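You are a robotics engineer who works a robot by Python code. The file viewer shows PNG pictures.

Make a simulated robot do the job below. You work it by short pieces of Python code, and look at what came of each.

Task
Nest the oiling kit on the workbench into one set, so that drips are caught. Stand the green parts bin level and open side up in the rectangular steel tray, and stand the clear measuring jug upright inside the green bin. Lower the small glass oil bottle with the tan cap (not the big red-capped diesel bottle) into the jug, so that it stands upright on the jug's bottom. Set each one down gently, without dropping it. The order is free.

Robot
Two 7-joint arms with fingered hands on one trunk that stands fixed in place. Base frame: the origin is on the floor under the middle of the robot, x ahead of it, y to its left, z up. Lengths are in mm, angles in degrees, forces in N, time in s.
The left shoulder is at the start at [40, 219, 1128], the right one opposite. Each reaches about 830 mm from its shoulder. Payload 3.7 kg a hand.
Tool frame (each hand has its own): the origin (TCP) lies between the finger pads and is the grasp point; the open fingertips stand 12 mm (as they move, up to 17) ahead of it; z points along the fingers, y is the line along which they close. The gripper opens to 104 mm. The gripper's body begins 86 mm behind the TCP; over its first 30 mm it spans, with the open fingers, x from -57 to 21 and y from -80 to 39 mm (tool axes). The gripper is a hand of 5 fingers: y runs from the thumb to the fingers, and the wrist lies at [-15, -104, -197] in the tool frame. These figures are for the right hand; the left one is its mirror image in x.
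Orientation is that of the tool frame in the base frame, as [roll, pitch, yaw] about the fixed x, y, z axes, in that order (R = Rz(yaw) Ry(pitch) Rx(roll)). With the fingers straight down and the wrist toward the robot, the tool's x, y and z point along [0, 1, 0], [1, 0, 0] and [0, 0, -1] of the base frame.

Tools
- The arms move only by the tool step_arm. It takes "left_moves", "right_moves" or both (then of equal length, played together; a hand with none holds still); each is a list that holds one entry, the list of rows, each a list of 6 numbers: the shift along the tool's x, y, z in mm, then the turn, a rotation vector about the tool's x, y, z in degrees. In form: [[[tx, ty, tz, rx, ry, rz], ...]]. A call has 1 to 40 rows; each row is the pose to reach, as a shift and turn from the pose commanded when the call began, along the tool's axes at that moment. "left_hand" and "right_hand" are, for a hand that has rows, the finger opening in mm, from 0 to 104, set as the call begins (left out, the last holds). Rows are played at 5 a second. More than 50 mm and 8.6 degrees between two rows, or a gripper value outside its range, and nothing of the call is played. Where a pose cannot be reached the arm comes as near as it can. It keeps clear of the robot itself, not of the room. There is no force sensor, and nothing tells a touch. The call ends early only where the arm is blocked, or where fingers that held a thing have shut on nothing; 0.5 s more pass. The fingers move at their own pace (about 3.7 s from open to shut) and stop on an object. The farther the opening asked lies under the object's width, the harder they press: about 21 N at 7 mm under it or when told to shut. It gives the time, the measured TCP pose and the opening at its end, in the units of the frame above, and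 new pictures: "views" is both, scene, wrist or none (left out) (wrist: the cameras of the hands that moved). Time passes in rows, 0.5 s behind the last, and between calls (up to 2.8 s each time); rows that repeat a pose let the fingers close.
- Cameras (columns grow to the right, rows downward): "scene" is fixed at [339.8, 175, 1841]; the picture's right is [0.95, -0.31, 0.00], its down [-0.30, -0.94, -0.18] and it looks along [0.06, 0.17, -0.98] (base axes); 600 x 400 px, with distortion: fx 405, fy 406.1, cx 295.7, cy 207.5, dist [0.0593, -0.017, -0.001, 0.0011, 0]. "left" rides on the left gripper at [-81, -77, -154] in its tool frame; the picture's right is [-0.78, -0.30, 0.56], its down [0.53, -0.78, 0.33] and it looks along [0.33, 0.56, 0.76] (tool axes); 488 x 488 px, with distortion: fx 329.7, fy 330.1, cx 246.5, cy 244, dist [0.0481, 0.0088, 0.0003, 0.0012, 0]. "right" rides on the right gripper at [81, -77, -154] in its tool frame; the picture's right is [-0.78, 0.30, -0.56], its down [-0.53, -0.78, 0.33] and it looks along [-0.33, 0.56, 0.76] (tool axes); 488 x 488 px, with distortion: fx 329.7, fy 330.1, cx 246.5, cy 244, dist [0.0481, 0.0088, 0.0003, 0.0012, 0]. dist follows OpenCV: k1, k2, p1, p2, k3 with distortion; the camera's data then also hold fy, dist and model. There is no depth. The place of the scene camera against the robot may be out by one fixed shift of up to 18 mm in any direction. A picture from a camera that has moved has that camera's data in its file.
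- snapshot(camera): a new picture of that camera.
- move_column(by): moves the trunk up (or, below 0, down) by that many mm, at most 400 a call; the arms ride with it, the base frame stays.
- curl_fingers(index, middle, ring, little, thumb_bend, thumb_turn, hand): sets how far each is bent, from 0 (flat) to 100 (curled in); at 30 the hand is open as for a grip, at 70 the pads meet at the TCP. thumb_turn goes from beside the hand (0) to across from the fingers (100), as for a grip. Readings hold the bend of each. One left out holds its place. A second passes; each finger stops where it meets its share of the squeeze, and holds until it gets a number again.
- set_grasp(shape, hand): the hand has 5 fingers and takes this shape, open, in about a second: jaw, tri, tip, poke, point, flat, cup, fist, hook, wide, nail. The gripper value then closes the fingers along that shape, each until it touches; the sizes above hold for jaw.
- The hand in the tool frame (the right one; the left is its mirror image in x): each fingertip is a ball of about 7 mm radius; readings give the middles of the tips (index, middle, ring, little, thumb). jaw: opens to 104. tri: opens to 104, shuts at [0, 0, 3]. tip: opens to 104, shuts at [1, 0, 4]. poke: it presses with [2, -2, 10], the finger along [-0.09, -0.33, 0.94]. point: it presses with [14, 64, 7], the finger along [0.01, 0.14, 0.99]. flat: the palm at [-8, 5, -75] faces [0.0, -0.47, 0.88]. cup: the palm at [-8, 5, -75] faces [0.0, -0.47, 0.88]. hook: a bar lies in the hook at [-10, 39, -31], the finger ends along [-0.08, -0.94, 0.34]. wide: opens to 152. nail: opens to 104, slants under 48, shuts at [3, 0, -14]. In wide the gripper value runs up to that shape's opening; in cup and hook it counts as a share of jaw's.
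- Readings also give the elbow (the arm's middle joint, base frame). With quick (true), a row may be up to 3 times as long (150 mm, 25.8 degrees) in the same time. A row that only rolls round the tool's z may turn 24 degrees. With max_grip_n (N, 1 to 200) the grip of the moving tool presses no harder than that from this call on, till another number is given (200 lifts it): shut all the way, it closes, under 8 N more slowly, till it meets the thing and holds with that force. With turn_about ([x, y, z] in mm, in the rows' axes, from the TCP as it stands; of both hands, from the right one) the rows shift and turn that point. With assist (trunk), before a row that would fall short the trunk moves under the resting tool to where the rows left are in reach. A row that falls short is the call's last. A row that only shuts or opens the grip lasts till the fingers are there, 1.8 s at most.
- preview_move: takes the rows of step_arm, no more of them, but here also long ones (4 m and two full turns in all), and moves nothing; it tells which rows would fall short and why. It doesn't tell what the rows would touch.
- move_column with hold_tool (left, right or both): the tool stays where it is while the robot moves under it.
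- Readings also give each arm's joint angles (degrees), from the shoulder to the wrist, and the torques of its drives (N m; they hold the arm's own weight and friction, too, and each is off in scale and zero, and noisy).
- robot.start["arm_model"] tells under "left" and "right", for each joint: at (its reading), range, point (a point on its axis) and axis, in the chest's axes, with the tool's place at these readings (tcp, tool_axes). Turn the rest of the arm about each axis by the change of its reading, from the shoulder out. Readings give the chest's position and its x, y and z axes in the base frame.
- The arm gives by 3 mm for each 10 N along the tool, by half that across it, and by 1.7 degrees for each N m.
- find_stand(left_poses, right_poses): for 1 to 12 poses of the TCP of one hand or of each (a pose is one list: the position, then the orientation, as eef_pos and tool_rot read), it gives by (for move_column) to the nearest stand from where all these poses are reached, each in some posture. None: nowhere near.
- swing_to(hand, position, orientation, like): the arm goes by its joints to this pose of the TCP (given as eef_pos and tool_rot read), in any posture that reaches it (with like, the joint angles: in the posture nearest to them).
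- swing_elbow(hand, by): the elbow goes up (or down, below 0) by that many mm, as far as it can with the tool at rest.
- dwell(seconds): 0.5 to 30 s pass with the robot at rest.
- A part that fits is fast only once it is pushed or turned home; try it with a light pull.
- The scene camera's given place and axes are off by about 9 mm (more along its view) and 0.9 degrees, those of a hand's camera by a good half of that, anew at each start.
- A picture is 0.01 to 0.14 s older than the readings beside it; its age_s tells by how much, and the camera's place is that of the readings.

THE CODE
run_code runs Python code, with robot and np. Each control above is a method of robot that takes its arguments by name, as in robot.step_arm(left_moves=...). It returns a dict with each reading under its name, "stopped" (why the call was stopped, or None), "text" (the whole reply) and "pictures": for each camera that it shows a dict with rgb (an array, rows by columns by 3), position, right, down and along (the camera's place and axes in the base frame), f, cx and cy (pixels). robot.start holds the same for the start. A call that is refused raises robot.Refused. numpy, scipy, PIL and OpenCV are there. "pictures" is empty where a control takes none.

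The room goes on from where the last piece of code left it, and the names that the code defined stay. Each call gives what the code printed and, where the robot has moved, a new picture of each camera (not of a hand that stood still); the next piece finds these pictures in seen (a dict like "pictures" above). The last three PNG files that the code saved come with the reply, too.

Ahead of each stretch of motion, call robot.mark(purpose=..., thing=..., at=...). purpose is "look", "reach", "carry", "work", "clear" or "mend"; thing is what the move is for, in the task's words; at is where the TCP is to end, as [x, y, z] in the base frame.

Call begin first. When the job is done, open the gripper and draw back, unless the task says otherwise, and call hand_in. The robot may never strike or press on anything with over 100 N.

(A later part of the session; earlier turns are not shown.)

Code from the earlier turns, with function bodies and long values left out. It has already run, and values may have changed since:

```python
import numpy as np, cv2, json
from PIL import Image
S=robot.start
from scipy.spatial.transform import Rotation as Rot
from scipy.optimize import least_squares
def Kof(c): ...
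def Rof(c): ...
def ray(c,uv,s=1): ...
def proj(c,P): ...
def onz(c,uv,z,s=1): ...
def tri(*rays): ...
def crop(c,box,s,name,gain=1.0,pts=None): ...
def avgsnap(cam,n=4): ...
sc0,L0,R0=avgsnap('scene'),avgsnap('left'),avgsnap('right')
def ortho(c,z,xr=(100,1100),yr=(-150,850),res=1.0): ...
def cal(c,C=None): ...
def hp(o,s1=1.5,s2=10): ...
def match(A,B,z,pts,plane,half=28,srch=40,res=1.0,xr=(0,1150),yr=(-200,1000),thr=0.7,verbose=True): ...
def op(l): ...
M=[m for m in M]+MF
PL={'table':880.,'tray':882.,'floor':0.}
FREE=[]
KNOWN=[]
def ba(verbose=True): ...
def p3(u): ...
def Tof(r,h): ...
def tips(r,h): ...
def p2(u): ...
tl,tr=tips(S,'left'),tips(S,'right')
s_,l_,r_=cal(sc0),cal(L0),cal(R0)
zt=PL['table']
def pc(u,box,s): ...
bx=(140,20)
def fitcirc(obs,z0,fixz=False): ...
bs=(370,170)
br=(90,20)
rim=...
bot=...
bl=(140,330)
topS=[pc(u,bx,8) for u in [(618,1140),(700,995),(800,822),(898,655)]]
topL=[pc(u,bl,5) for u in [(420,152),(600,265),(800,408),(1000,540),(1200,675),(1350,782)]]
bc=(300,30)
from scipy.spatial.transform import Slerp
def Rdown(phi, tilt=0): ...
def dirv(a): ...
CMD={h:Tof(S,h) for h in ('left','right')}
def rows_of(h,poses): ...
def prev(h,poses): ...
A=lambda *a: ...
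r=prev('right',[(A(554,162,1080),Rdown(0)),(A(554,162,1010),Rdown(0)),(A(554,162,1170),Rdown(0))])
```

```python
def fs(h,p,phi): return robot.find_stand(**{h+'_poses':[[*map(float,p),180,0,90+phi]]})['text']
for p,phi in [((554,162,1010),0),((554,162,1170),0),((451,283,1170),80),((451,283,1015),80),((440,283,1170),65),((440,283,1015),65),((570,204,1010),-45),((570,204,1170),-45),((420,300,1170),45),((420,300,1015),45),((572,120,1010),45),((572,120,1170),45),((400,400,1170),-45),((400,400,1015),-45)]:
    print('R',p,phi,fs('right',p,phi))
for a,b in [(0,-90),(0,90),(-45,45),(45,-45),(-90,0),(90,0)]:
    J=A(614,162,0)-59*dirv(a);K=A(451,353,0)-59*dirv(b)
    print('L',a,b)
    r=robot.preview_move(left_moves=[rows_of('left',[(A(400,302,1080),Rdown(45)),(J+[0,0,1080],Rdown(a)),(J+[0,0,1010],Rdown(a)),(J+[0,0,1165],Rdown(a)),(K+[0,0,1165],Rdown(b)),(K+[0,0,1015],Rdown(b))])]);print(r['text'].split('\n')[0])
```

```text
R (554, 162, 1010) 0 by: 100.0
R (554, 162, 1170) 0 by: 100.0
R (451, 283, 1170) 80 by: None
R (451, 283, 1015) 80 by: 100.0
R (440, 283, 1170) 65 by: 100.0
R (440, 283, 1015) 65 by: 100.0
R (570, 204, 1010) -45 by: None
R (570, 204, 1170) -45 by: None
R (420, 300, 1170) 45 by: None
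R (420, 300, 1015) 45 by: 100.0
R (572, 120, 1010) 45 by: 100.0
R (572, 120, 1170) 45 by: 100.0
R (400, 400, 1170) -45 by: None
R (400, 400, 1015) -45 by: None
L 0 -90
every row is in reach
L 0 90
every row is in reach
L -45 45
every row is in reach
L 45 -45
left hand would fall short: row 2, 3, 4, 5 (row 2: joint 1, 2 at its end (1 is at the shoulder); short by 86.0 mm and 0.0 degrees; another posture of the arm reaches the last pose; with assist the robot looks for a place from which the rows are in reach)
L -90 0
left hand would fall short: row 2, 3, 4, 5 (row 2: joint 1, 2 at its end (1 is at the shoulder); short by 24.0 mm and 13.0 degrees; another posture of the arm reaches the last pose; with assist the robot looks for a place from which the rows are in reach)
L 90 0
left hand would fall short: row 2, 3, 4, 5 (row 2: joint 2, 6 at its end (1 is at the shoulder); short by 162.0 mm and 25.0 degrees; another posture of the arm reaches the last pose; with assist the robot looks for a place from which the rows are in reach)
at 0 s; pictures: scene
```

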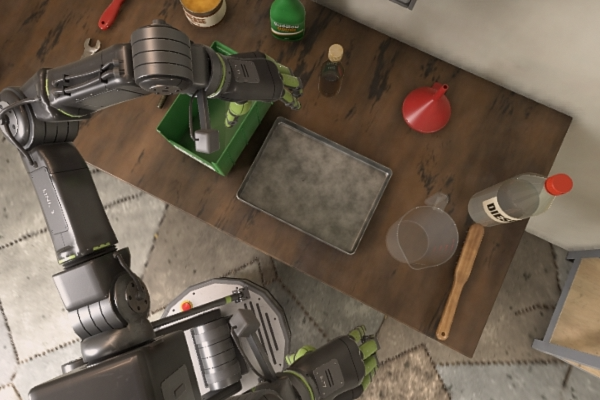

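```python
def path(h,wps,v=32,w=6.5,rc=40,nmin=3):
    P=[CMD[h][0]]+[np.array(p,float) for p,_ in wps];Rs=Rot.from_matrix([CMD[h][1]]+[r for _,r in wps])
    seg=[max(np.linalg.norm(P[i+1]-P[i])/v,np.degrees((Rs[i].inv()*Rs[i+1]).magnitude())/w,1e-3) for i in range(len(wps))]
    T=np.r_[0,np.cumsum(seg)];sl=Slerp(T,Rs);P=np.array(P)
    def at(t):
        hw=min(rc/v,t,T[-1]-t); ts=np.clip(t+np.linspace(-hw,hw,15),0,T[-1])
        return np.array([np.interp(ts,T,P[:,k]).mean() for k in range(3)]),sl(ts).mean().as_matrix()
    n=max(nmin,int(np.ceil(T[-1]))+2)
    sp=np.minimum(1,np.minimum(np.arange(1,n+1),np.arange(n,0,-1))/3.);ts=np.cumsum(sp)/sp.sum()*T[-1];ts[-1]=T[-1]
    return [at(t) for t in ts]
LOG=[]
def show(r,h='left'):
    print('t',r['t'],'stopped',r['stopped'])
    for k in ('eef_pos','tool_rot','grip_width','bend','fingertips','joint angles','joint torques','elbow'): print(' ',k,r[h+'_'+k])
    print('  chest',r['chest position'],'cmd',CMD[h][0])
def go(wps,hand=None,h='left',v=32,w=6.5,rc=40,nmin=3,check=True,**kw):
    ps=path(h,wps,v,w,rc,nmin);rows=rows_of(h,ps)
    if check:
        t=robot.preview_move(**{h+'_moves':[rows]})['text']
        if 'every row is in reach' not in t: raise RuntimeError(t)
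    a={h+'_moves':[rows],**kw}
    if hand is not None:a[h+'_hand']=hand
    r=robot.step_arm(**a);CMD[h]=ps[-1] if not r['stopped'] else Tof(r,h);LOG.append(r);show(r,h)
    if r['stopped']: print(r['text']); raise RuntimeError('stopped')
    return r
def grip(o,n=1,h='left',**kw):
    r=robot.step_arm(**{h+'_moves':[[[0.]*6]*n],h+'_hand':o},**kw);LOG.append(r);show(r,h);return r
G=A(251.6,622.7,978);RG=Rdown(-49,-5)
robot.mark(purpose='reach',thing='green parts bin',at=G.tolist())
r=go([(A(262,608,1090),Rdown(-44,-5)),(G-RG[:,2]*68,RG)],hand=46)
```

```text
t 2.7 stopped None
  eef_pos [246.9, 625.1, 1047.0]
  tool_rot [175.2, 0.0, 41.1]
  grip_width 46.0
  bend [53.0, 52.0, 52.0, 52.0, 51.0, 100.0]
  fingertips [[-5.4, 29.4, 3.5], [11.4, 30.0, 3.8], [27.5, 31.6, -0.1], [41.6, 33.4, -11.4], [-0.4, -31.1, 3.4]]
  joint angles [-39.8, 77.5, 82.2, 65.9, 107.7, -115.5, -69.6]
  joint torques [2.58, 13.0, 4.25, 1.64, 0.75, 0.27, 0.1]
  elbow [8.8, 532.5, 1090.5]
  chest [-0.5, 2.5, 1127.9] cmd [ 247.7  627.2 1045.7]
at 3 s; pictures: scene, left
```

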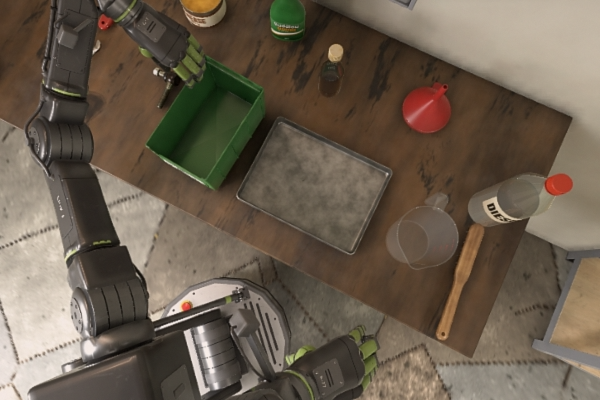

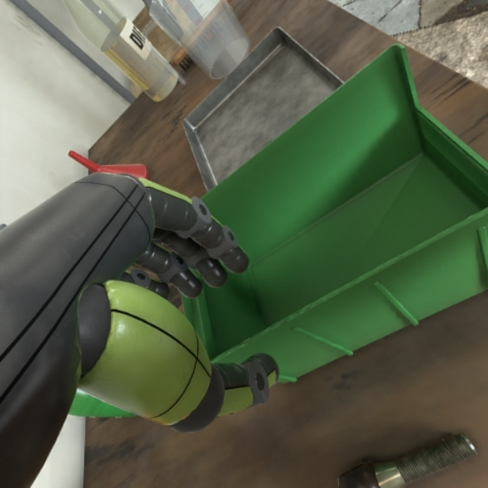

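```python
def snap(cam,n=3):
    c=avgsnap(cam,n);c['name']=cam;return c
sc1,L1=snap('scene'),snap('left')
for n,c in zip('ab',(sc1,L1)):
    Image.fromarray(np.clip(ortho(cal(c),PL['table'],(0,1000),(0,1000))*1.6,0,255).astype(np.uint8)).save(n+'.png')
def loop(Ps,n=12):
    Ps=np.array(Ps,float);return np.concatenate([np.linspace(Ps[i],Ps[(i+1)%len(Ps)],n) for i in range(len(Ps))])
BT=np.array([(337.3,699,1008),(431.5,588.8,1008),(259.7,439.3,1008),(164,548.6,1008)])
crop(cal(L1),(0,0,488,488),3,'c.png',1.3,pts=[loop(BT),tips(r,'left')])
```

```text
at 3 s; pictures: a.png, b.png, c.png
```

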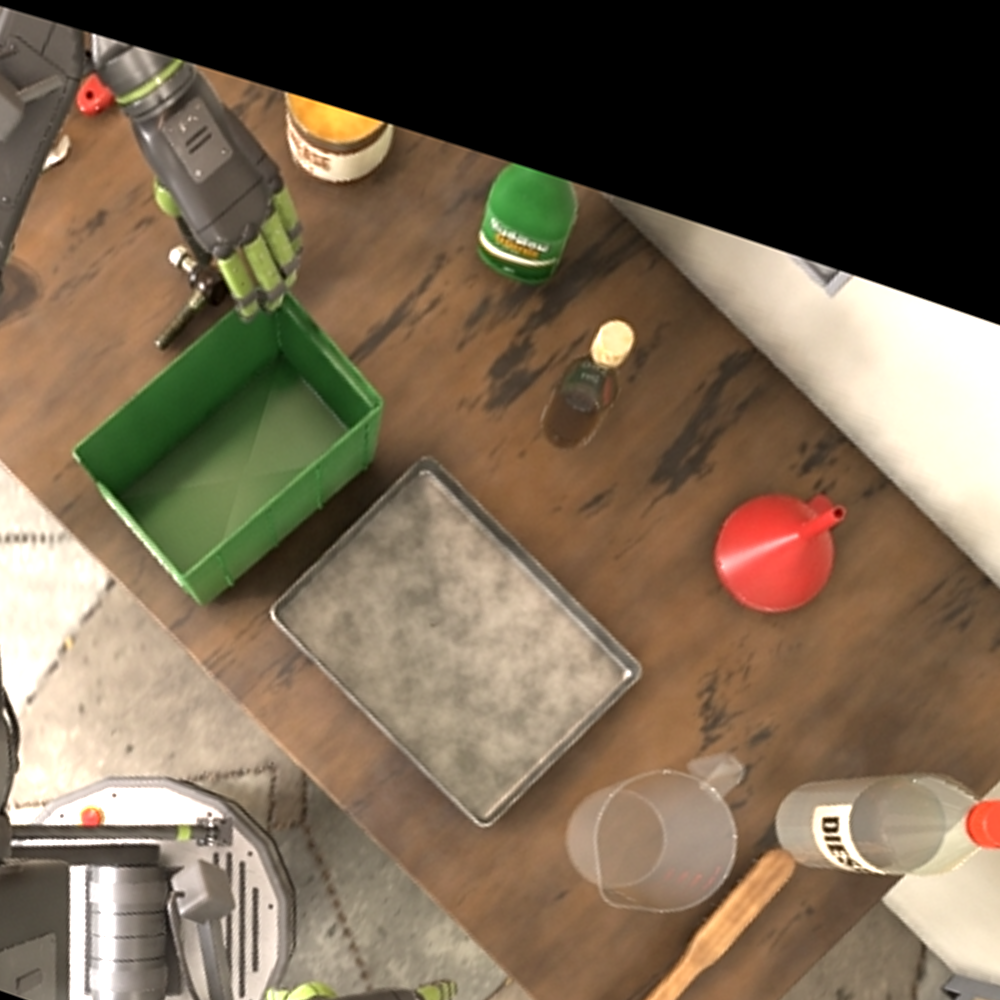

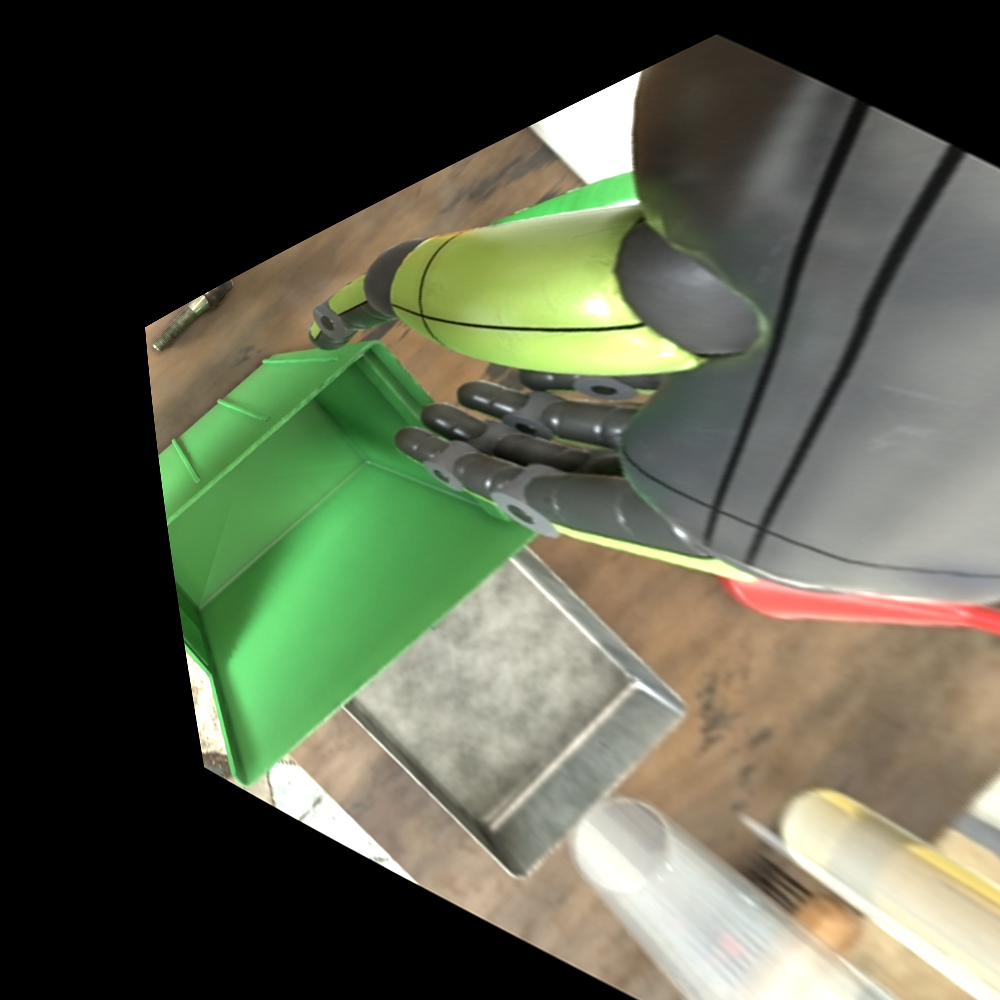

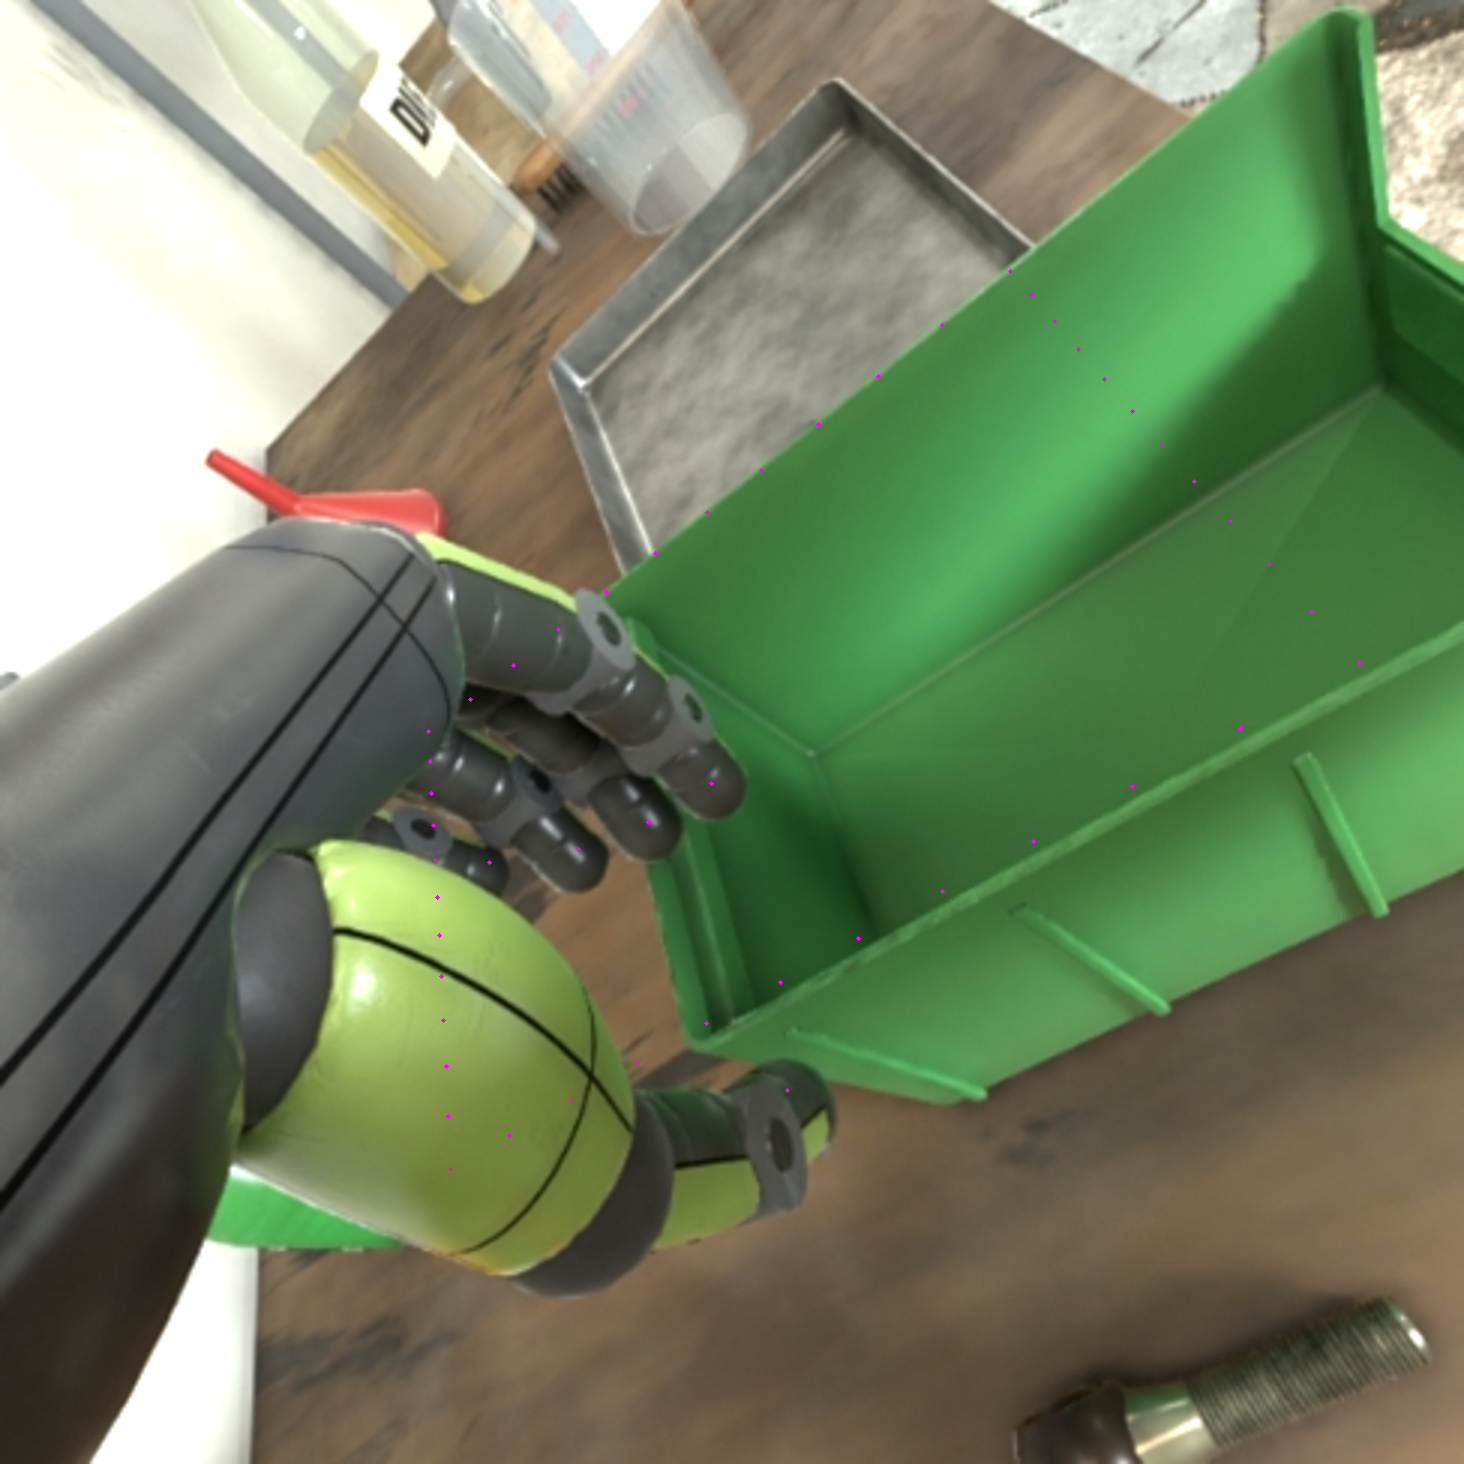

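```python
print(LOG[-1]['text'])
d=np.abs(sc1['rgb']-sc0['rgb']);Image.fromarray(np.clip(d*4,0,255).astype(np.uint8)).resize((1200,800)).save('a.png')
M+=match(L1,sc1,PL['table'],[(712,290),(758,265),(500,820),(330,765),(400,170),(250,670)],'table',half=22,srch=20)
M+=match(L1,sc1,PL['table'],[(450,290),(510,370),(540,310),(480,240)],'tray',half=26,srch=20)
M+=match(L1,L0,PL['table'],[(510,370),(540,310)],'tray',half=26,srch=20)
FREE[0].append((L1,p3((211,458))))
ba()
crop(cal(sc1),(130,30,290,200),8,'b.png',1.5)
```

```text
t: 2.7
left_eef_pos: [246.9, 625.1, 1047.0]
left_tool_rot: [175.2, 0.0, 41.1]
left_grip_width: 46.0
left_shape: jaw
left_bend: [53.0, 52.0, 52.0, 52.0, 51.0, 100.0]
left_fingertips: [[-5.4, 29.4, 3.5], [11.4, 30.0, 3.8], [27.5, 31.6, -0.1], [41.6, 33.4, -11.4], [-0.4, -31.1, 3.4]]
left_joint angles: [-39.8, 77.5, 82.2, 65.9, 107.7, -115.5, -69.6]
left_joint torques: [2.58, 13.0, 4.25, 1.64, 0.75, 0.27, 0.1]
left_elbow: [8.8, 532.5, 1090.5]
right_eef_pos: [356.0, 55.2, 1168.5]
right_tool_rot: [-179.9, 0.1, 90.0]
right_grip_width: 103.8
right_shape: jaw
right_bend: [30.0, 30.0, 30.0, 30.0, 30.0, 97.0]
right_fingertips: [[5.8, 58.0, 3.1], [-11.0, 58.9, 3.8], [-28.3, 59.1, -0.3], [-43.0, 56.4, -19.8], [-0.5, -58.1, 1.6]]
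right_joint angles: [139.5, 10.4, -91.3, 103.8, -77.8, 88.0, -86.9]
right_joint torques: [13.92, 3.69, 6.56, -4.96, -1.0, 0.06, 0.07]
right_elbow: [243.4, -261.1, 1369.6]
left joints allow a turn about the tool's z of: [0.0, -140.0]
trunk travel left (down, up): [-366.0, 106.0]
chest position: [-0.5, 2.5, 1127.9]
chest axes: [[1.0, 0.0, -0.0003], [0.0, 1.0, -0.0029], [0.0003, 0.0029, 1.0]]
left scene table 712 290 0.95  0.2 0.7
left scene table 758 265 0.95  0.1 0.8
left scene table 500 820 0.38  -3.5 1.8
left scene table 400 170 0.65  -6.6 10.3
left scene table 250 670 0.45  -4.4 1.0
left scene tray 450 290 0.99  -1.2 3.5
left scene tray 510 370 0.98  -0.8 2.5
left scene tray 540 310 0.99  -1.7 3.1
left scene tray 480 240 0.95  -1.5 4.1
left left tray 510 370 0.99  -0.4 2.0
left left tray 540 310 0.99  -1.0 2.5
{'scene': array([-5.57,  1.35, 13.32, -1.19,  0.83,  0.34]), 'left': array([ 3.37, -1.59,  6.63, -0.32,  0.01, -0.21]), 'right': array([ 2.54, -0.93, -0.18, -0.13, -0.46,  0.6 ])} {'table': np.float64(883.8329941121167), 'tray': np.float64(885.9858296646584), 'floor': 0.0}
sd [3.4  3.09 2.18 0.2  0.21 0.15 1.13 1.09 1.53 0.12 0.12 0.15 1.37 1.15
 1.92 0.18 0.21 0.15 2.06 1.69]
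rms 0.3598214295643737 max 1.1416471190536015
at 3 s; pictures: a.png, b.png
```

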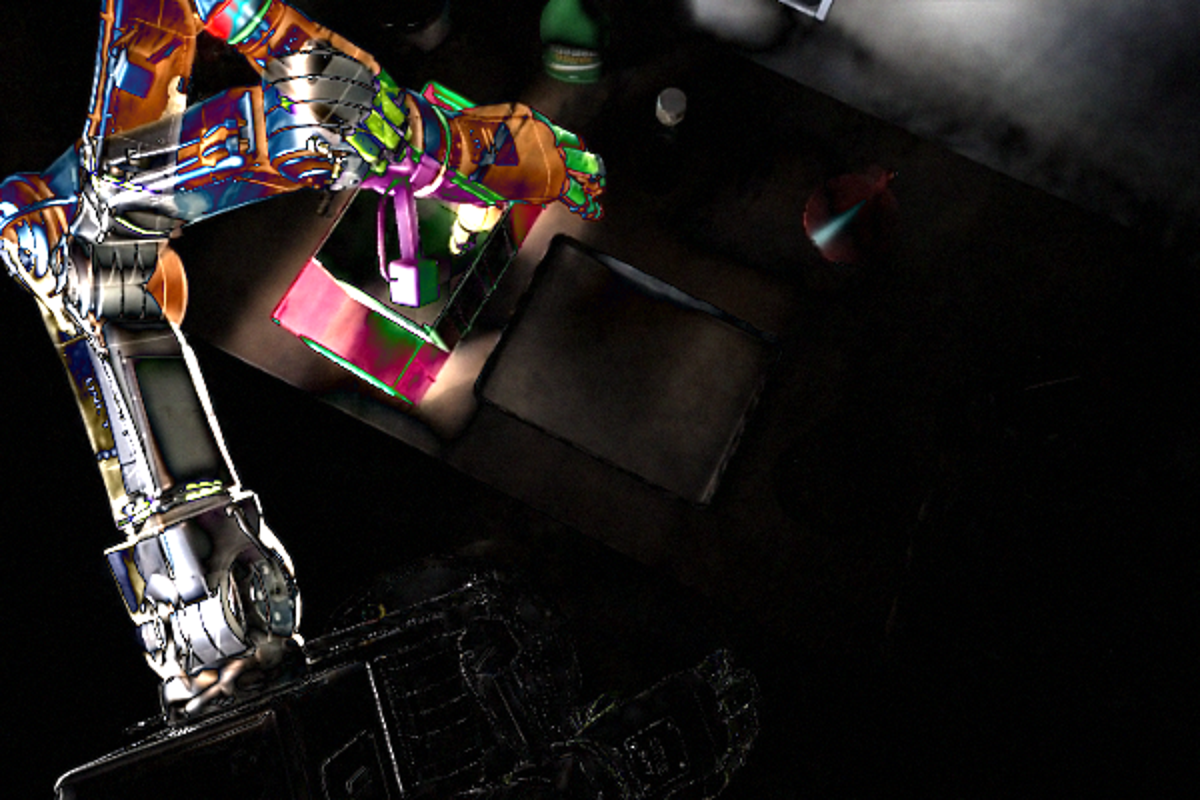

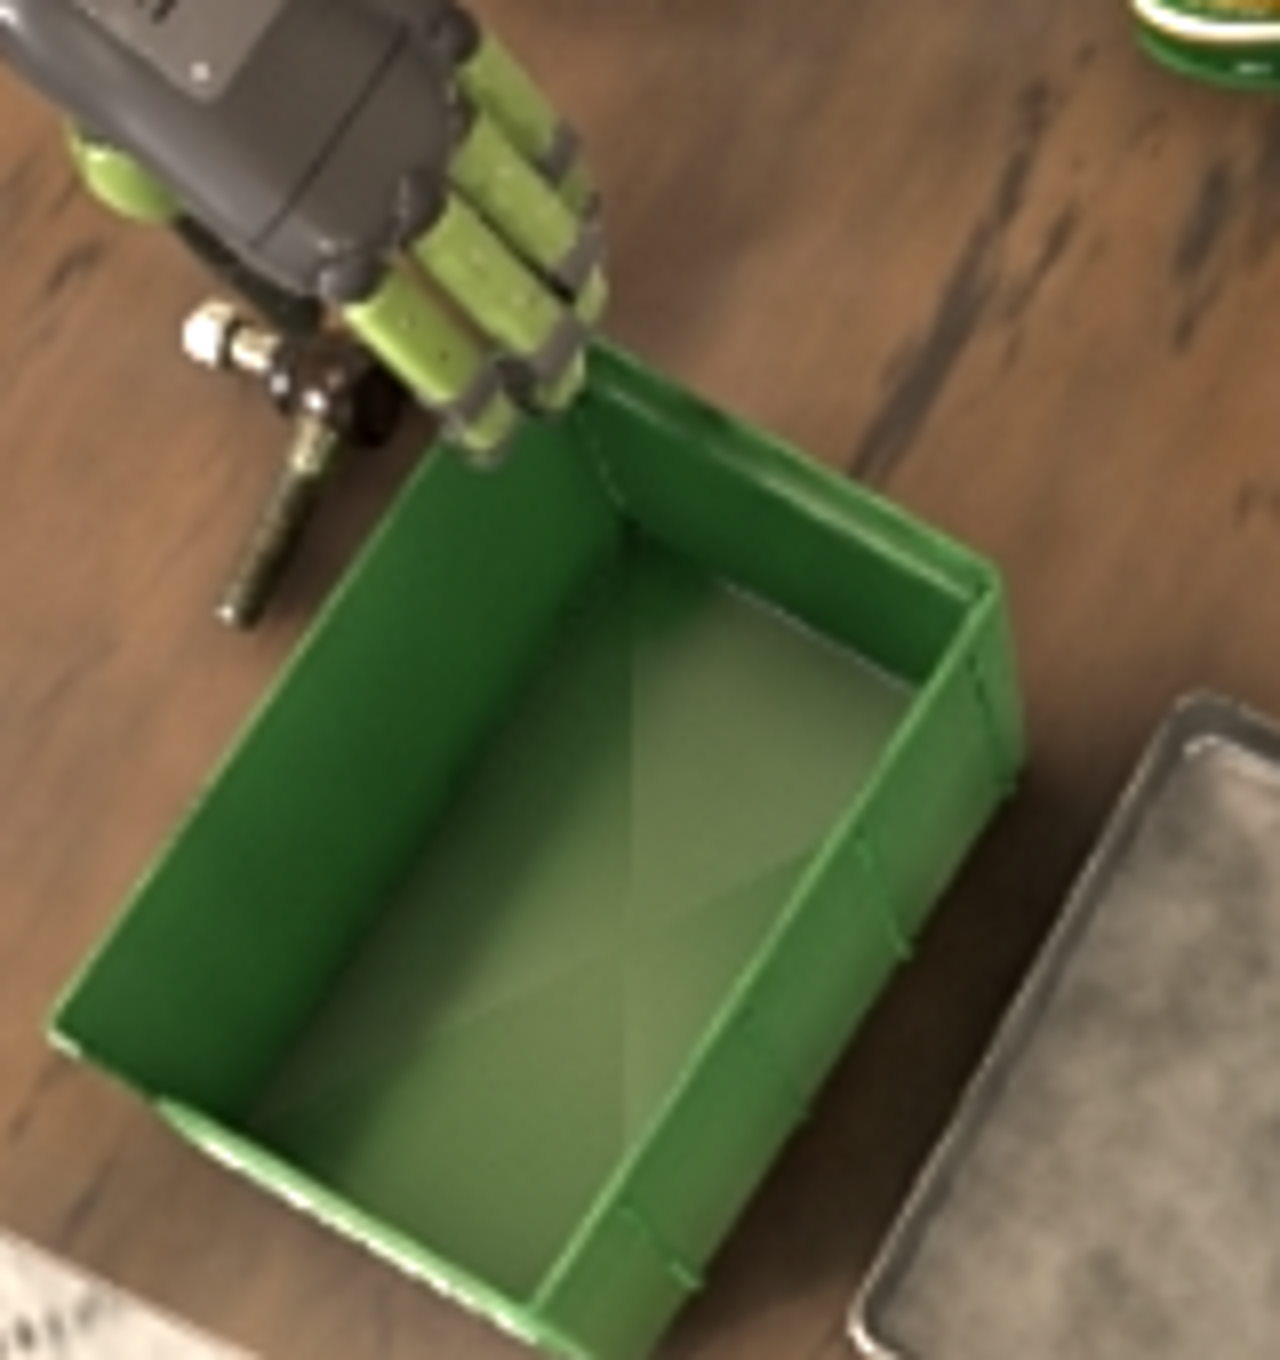

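```python
s_,l_=cal(sc1),cal(L1);zt=PL['table'];b=(130,30)
nr=tri(ray(s_,pc((528,1318),b,8)),ray(l_,(1352,10),3));print('near right top',nr)
print('inner far right floor',onz(l_,(815,755),zt+3,3),'inner near right floor',onz(l_,(1382,388),zt+3,3))
topS=[pc(u,b,8) for u in [(60,1025),(200,808),(320,625),(430,455)]]
topL=[p3(u) for u in [(1440,643),(1200,775),(1000,885),(800,995)]]
for z in (1000,1004,1008,1012):
    a=np.array([onz(s_,u,z) for u in topS]);bb=np.array([onz(l_,u,z) for u in topL])
    print(z,a@dirv(131),bb@dirv(131),a@dirv(41),bb@dirv(41))
z=1007
print('NL',onz(s_,pc((48,1035),b,8),z),'FR',onz(s_,pc((997,572),b,8),z),'FL',onz(l_,(695,1047),z,3),'NR',onz(l_,(1352,10),z,3))
for tilt in (-5,0):
    G=A(196,579,978);prev('left',[(A(212,598,1025),Rdown(-49,tilt)),(G,Rdown(-49,tilt)),(G+[0,0,50],Rdown(-49,tilt))])
```

```text
near right top (array([ 197.2,  389. , 1007.1]), [3.4, 3.4])
inner far right floor [363.7 540.5 886.8] inner near right floor [198.  395.1 886.8]
1000 [310.2 311.9 312.8 313.8] [306.7 307.5 307.9 308.1] [410.9 478.5 537.  592.1] [471.6 514.9 558.2 609.5]
1004 [308.3 310.  310.9 311.9] [308.6 309.4 309.8 310. ] [410.7 477.9 536.2 591. ] [472.5 514.9 557.3 607.4]
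1008 [306.4 308.1 309.  309.9] [310.5 311.3 311.7 311.8] [410.5 477.4 535.3 589.9] [473.4 514.9 556.4 605.4]
1012 [304.5 306.2 307.  308. ] [312.4 313.2 313.6 313.7] [410.3 476.9 534.5 588.8] [474.3 514.9 555.4 603.4]
NL [ 104.9  499.3 1007. ] FR [ 375.1  544.6 1007. ] FL [ 275.8  650.6 1007. ] NR [ 194.2  387.5 1007. ]
every row is in reach
left fingertips at the last pose, as now bent (base frame): [[210.0, 551.0, 1028.0], [223.0, 562.0, 1028.0], [235.0, 572.0, 1032.0], [247.0, 581.0, 1044.0], [175.0, 601.0, 1023.0]]
every row is in reach
left fingertips at the last pose, as now bent (base frame): [[210.0, 551.0, 1025.0], [223.0, 562.0, 1025.0], [235.0, 572.0, 1029.0], [248.0, 580.0, 1041.0], [174.0, 601.0, 1026.0]]
at 3 s; pictures: scene
```

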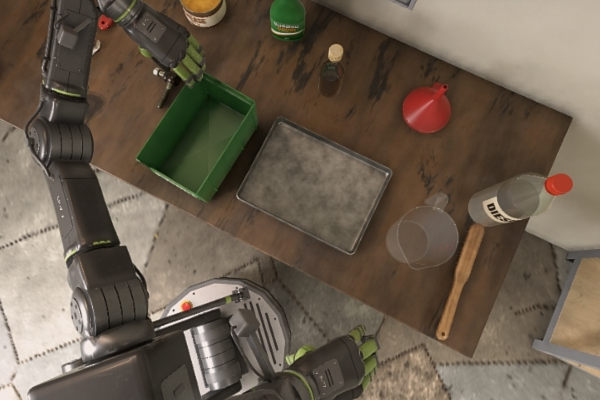

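```python
s2=dict(seen['scene']);s2['name']='scene'
q=robot.snapshot(camera='scene');print(q['text'],q.keys());s3=dict(q['pictures']['scene']);s3['name']='scene'
q=robot.snapshot(camera='left');L2=dict(q['pictures']['left']);L2['name']='left'
print(s2['age_s'],s3['age_s'],L2['position'],L1['position'])
ims=[np.clip(c['rgb'][30:230,110:290]*1.4,0,255).astype(np.uint8) for c in (sc0,sc1,s2,s3)]
Image.fromarray(np.concatenate(ims,1)).resize((180*4*2,400),Image.BICUBIC).save('a.png')
crop(cal(s3),(120,50,280,220),8,'b.png',1.5);crop(cal(L2),(0,0,488,488),3,'c.png',1.3)
```

```text
taken dict_keys(['stopped', 'text', 'taken', 'pictures'])
0.105 0.105 [ 126.2  640.6 1194.4] [ 126.2  640.6 1194.4]
at 3 s; pictures: a.png, b.png, c.png
```

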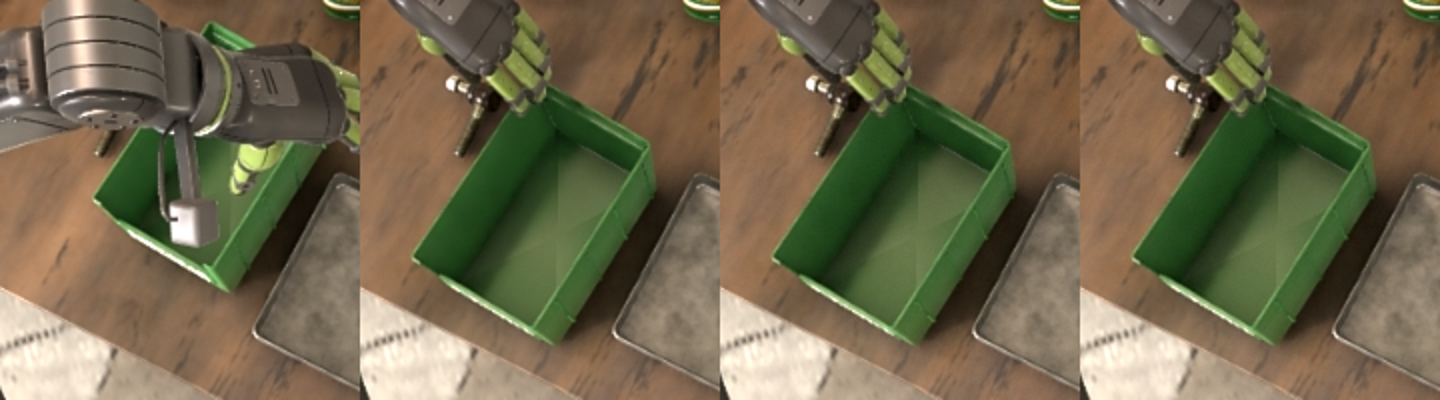

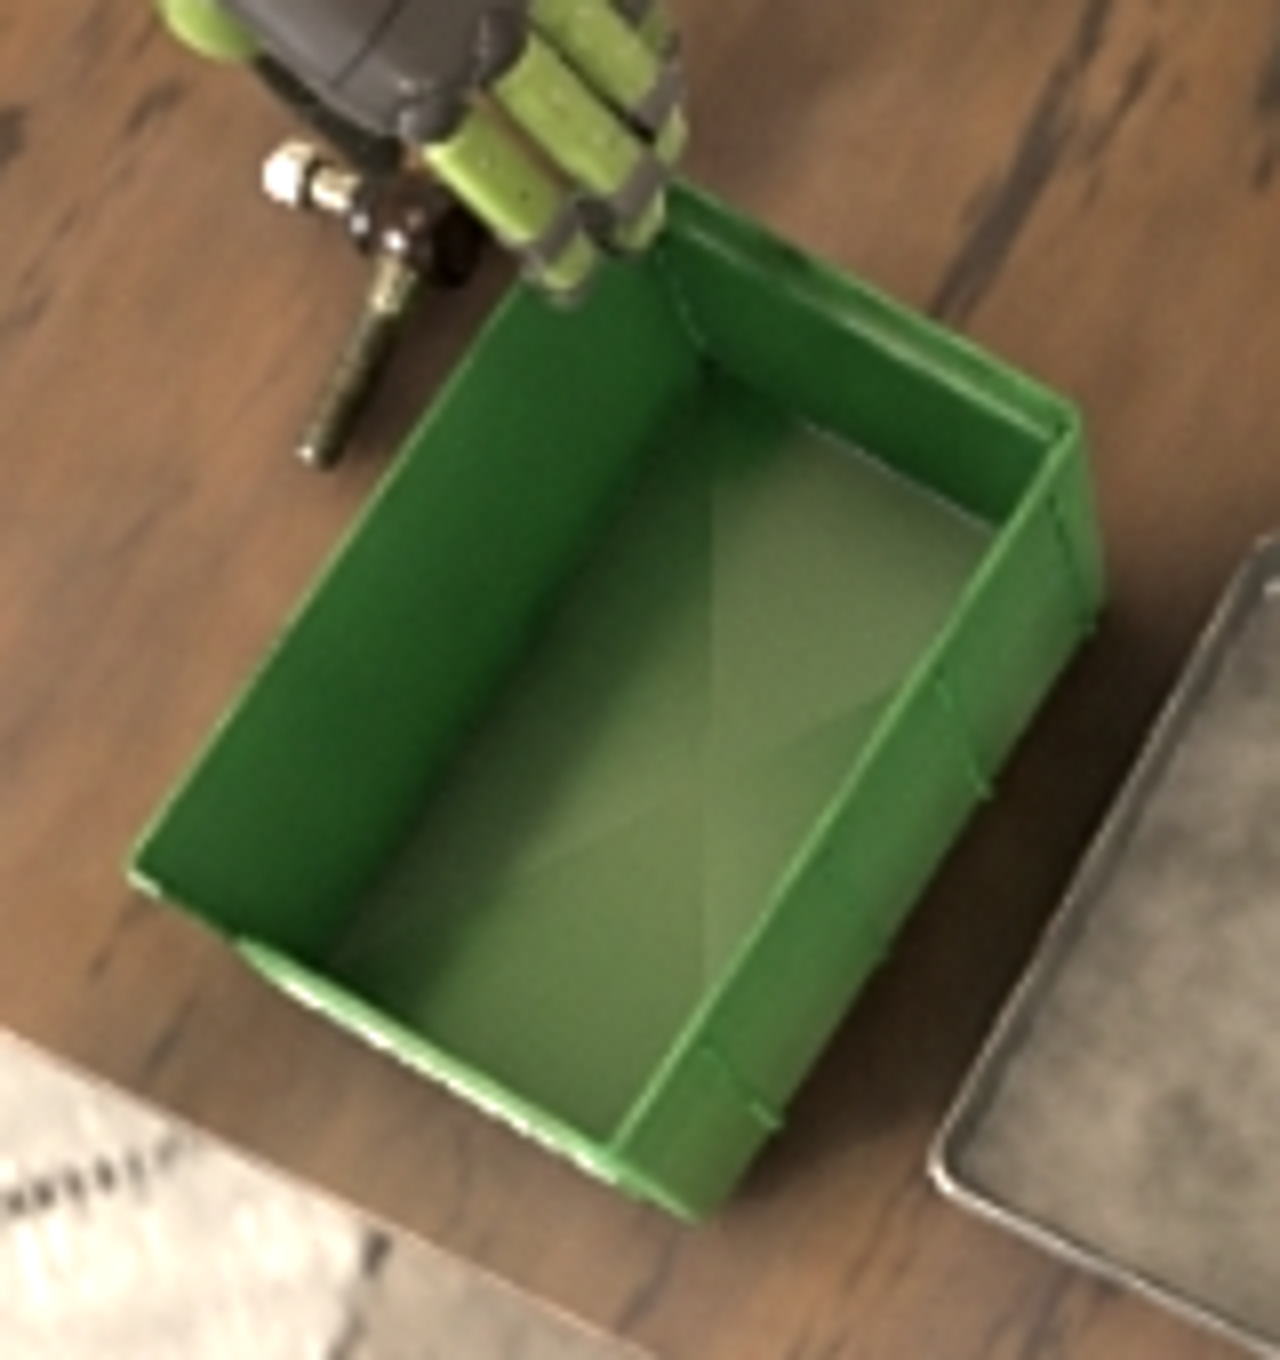

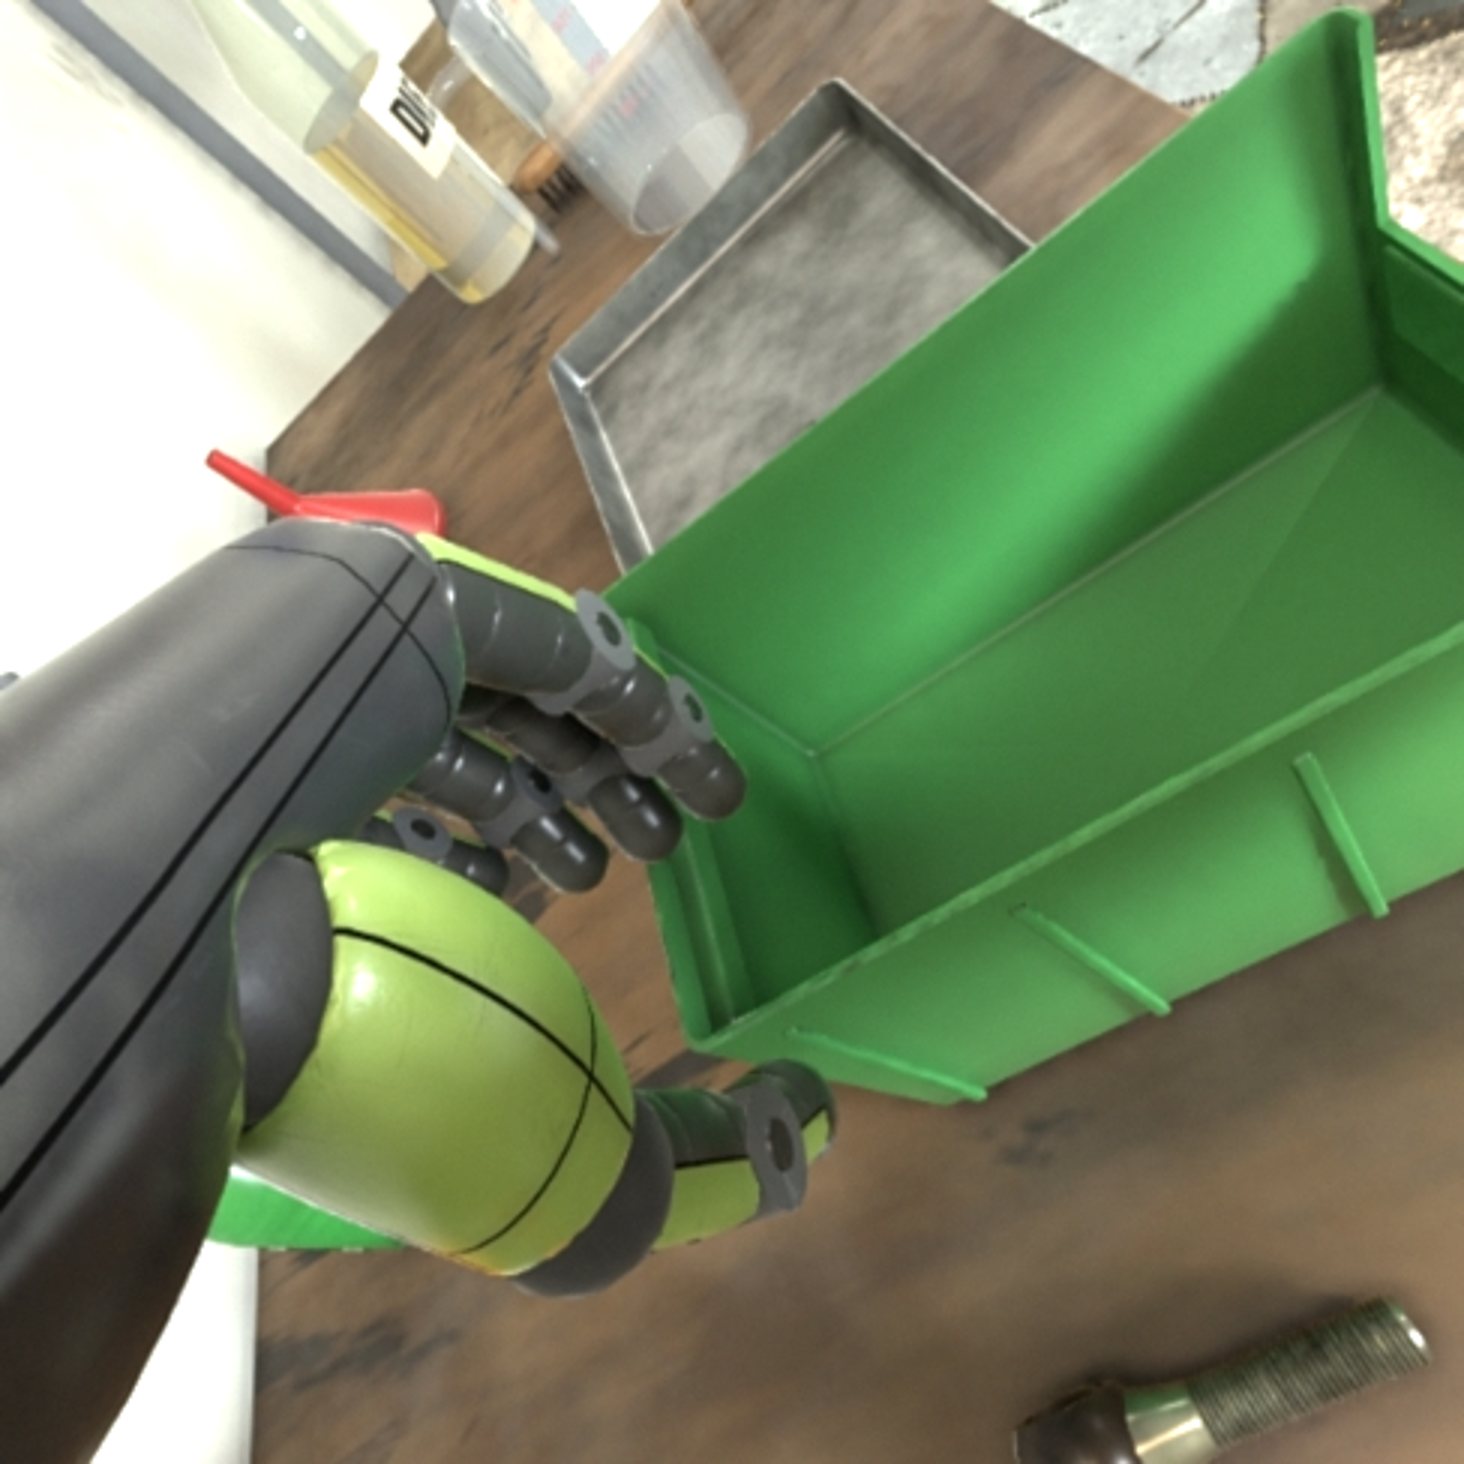

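```python
G=310*dirv(131)+523*dirv(41)+[0,0,975];RG=Rdown(-48.5,-5)
robot.mark(purpose='reach',thing='green parts bin',at=G.tolist())
r=go([(G-RG[:,2]*52+8*dirv(41),RG),(G,RG)],hand=30,v=24,rc=25)
```

```text
t 5.8 stopped None
  eef_pos [190.8, 574.3, 975.0]
  tool_rot [175.3, 0.1, 41.6]
  grip_width 30.8
  bend [59.0, 58.0, 58.0, 58.0, 58.0, 100.0]
  fingertips [[-6.4, 22.0, 5.0], [10.9, 21.8, 3.9], [27.3, 23.4, -0.4], [41.9, 25.2, -12.0], [-0.3, -22.6, 3.2]]
  joint angles [-45.2, 58.1, 84.1, 89.4, 109.1, -110.9, -66.2]
  joint torques [-0.39, 10.59, 4.63, 1.66, 0.84, 0.3, 0.13]
  elbow [-62.3, 498.7, 1023.6]
  chest [-0.9, 2.2, 1127.5] cmd [191.3 577.1 975. ]
at 6 s; pictures: scene, left
```

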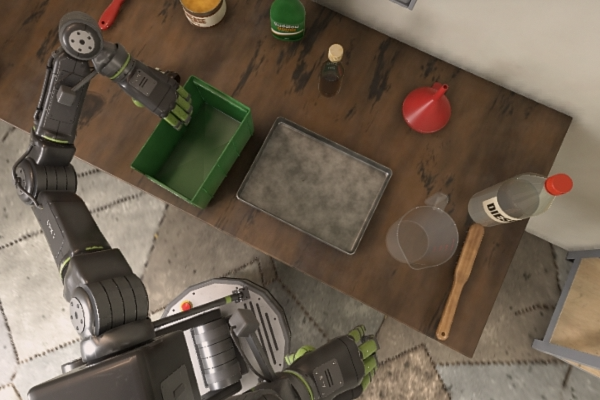

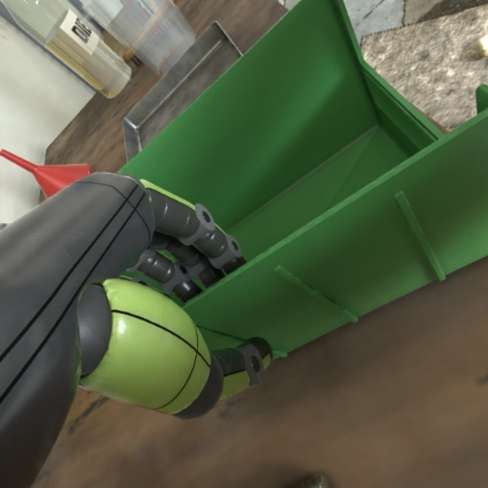

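```python
s2=dict(seen['scene']);s2['name']='scene'
sc2,L2=snap('scene',2),snap('left',2)
ims=[np.clip(c['rgb'][30:230,110:290]*1.4,0,255).astype(np.uint8) for c in (sc1,s2,sc2)]
Image.fromarray(np.concatenate(ims,1)).resize((180*3*3,600),Image.BICUBIC).save('a.png')
def binpts(c,ang,z=1005):
    t,n=dirv(ang),dirv(ang+90);return np.array([A(c[0],c[1],z)+a*114*t+b*73*n for a,b in [(1,1),(1,-1),(-1,-1),(-1,1)]])
BC=238.5*dirv(131)+521*dirv(41)
crop(cal(sc2),(120,50,280,220),8,'b.png',1.5,pts=[loop(binpts(BC,41.5))]);crop(cal(L2),(0,0,488,488),3,'c.png',1.3,pts=[loop(binpts(BC,41.5))])
```

```text
at 6 s; pictures: a.png, b.png, c.png
```

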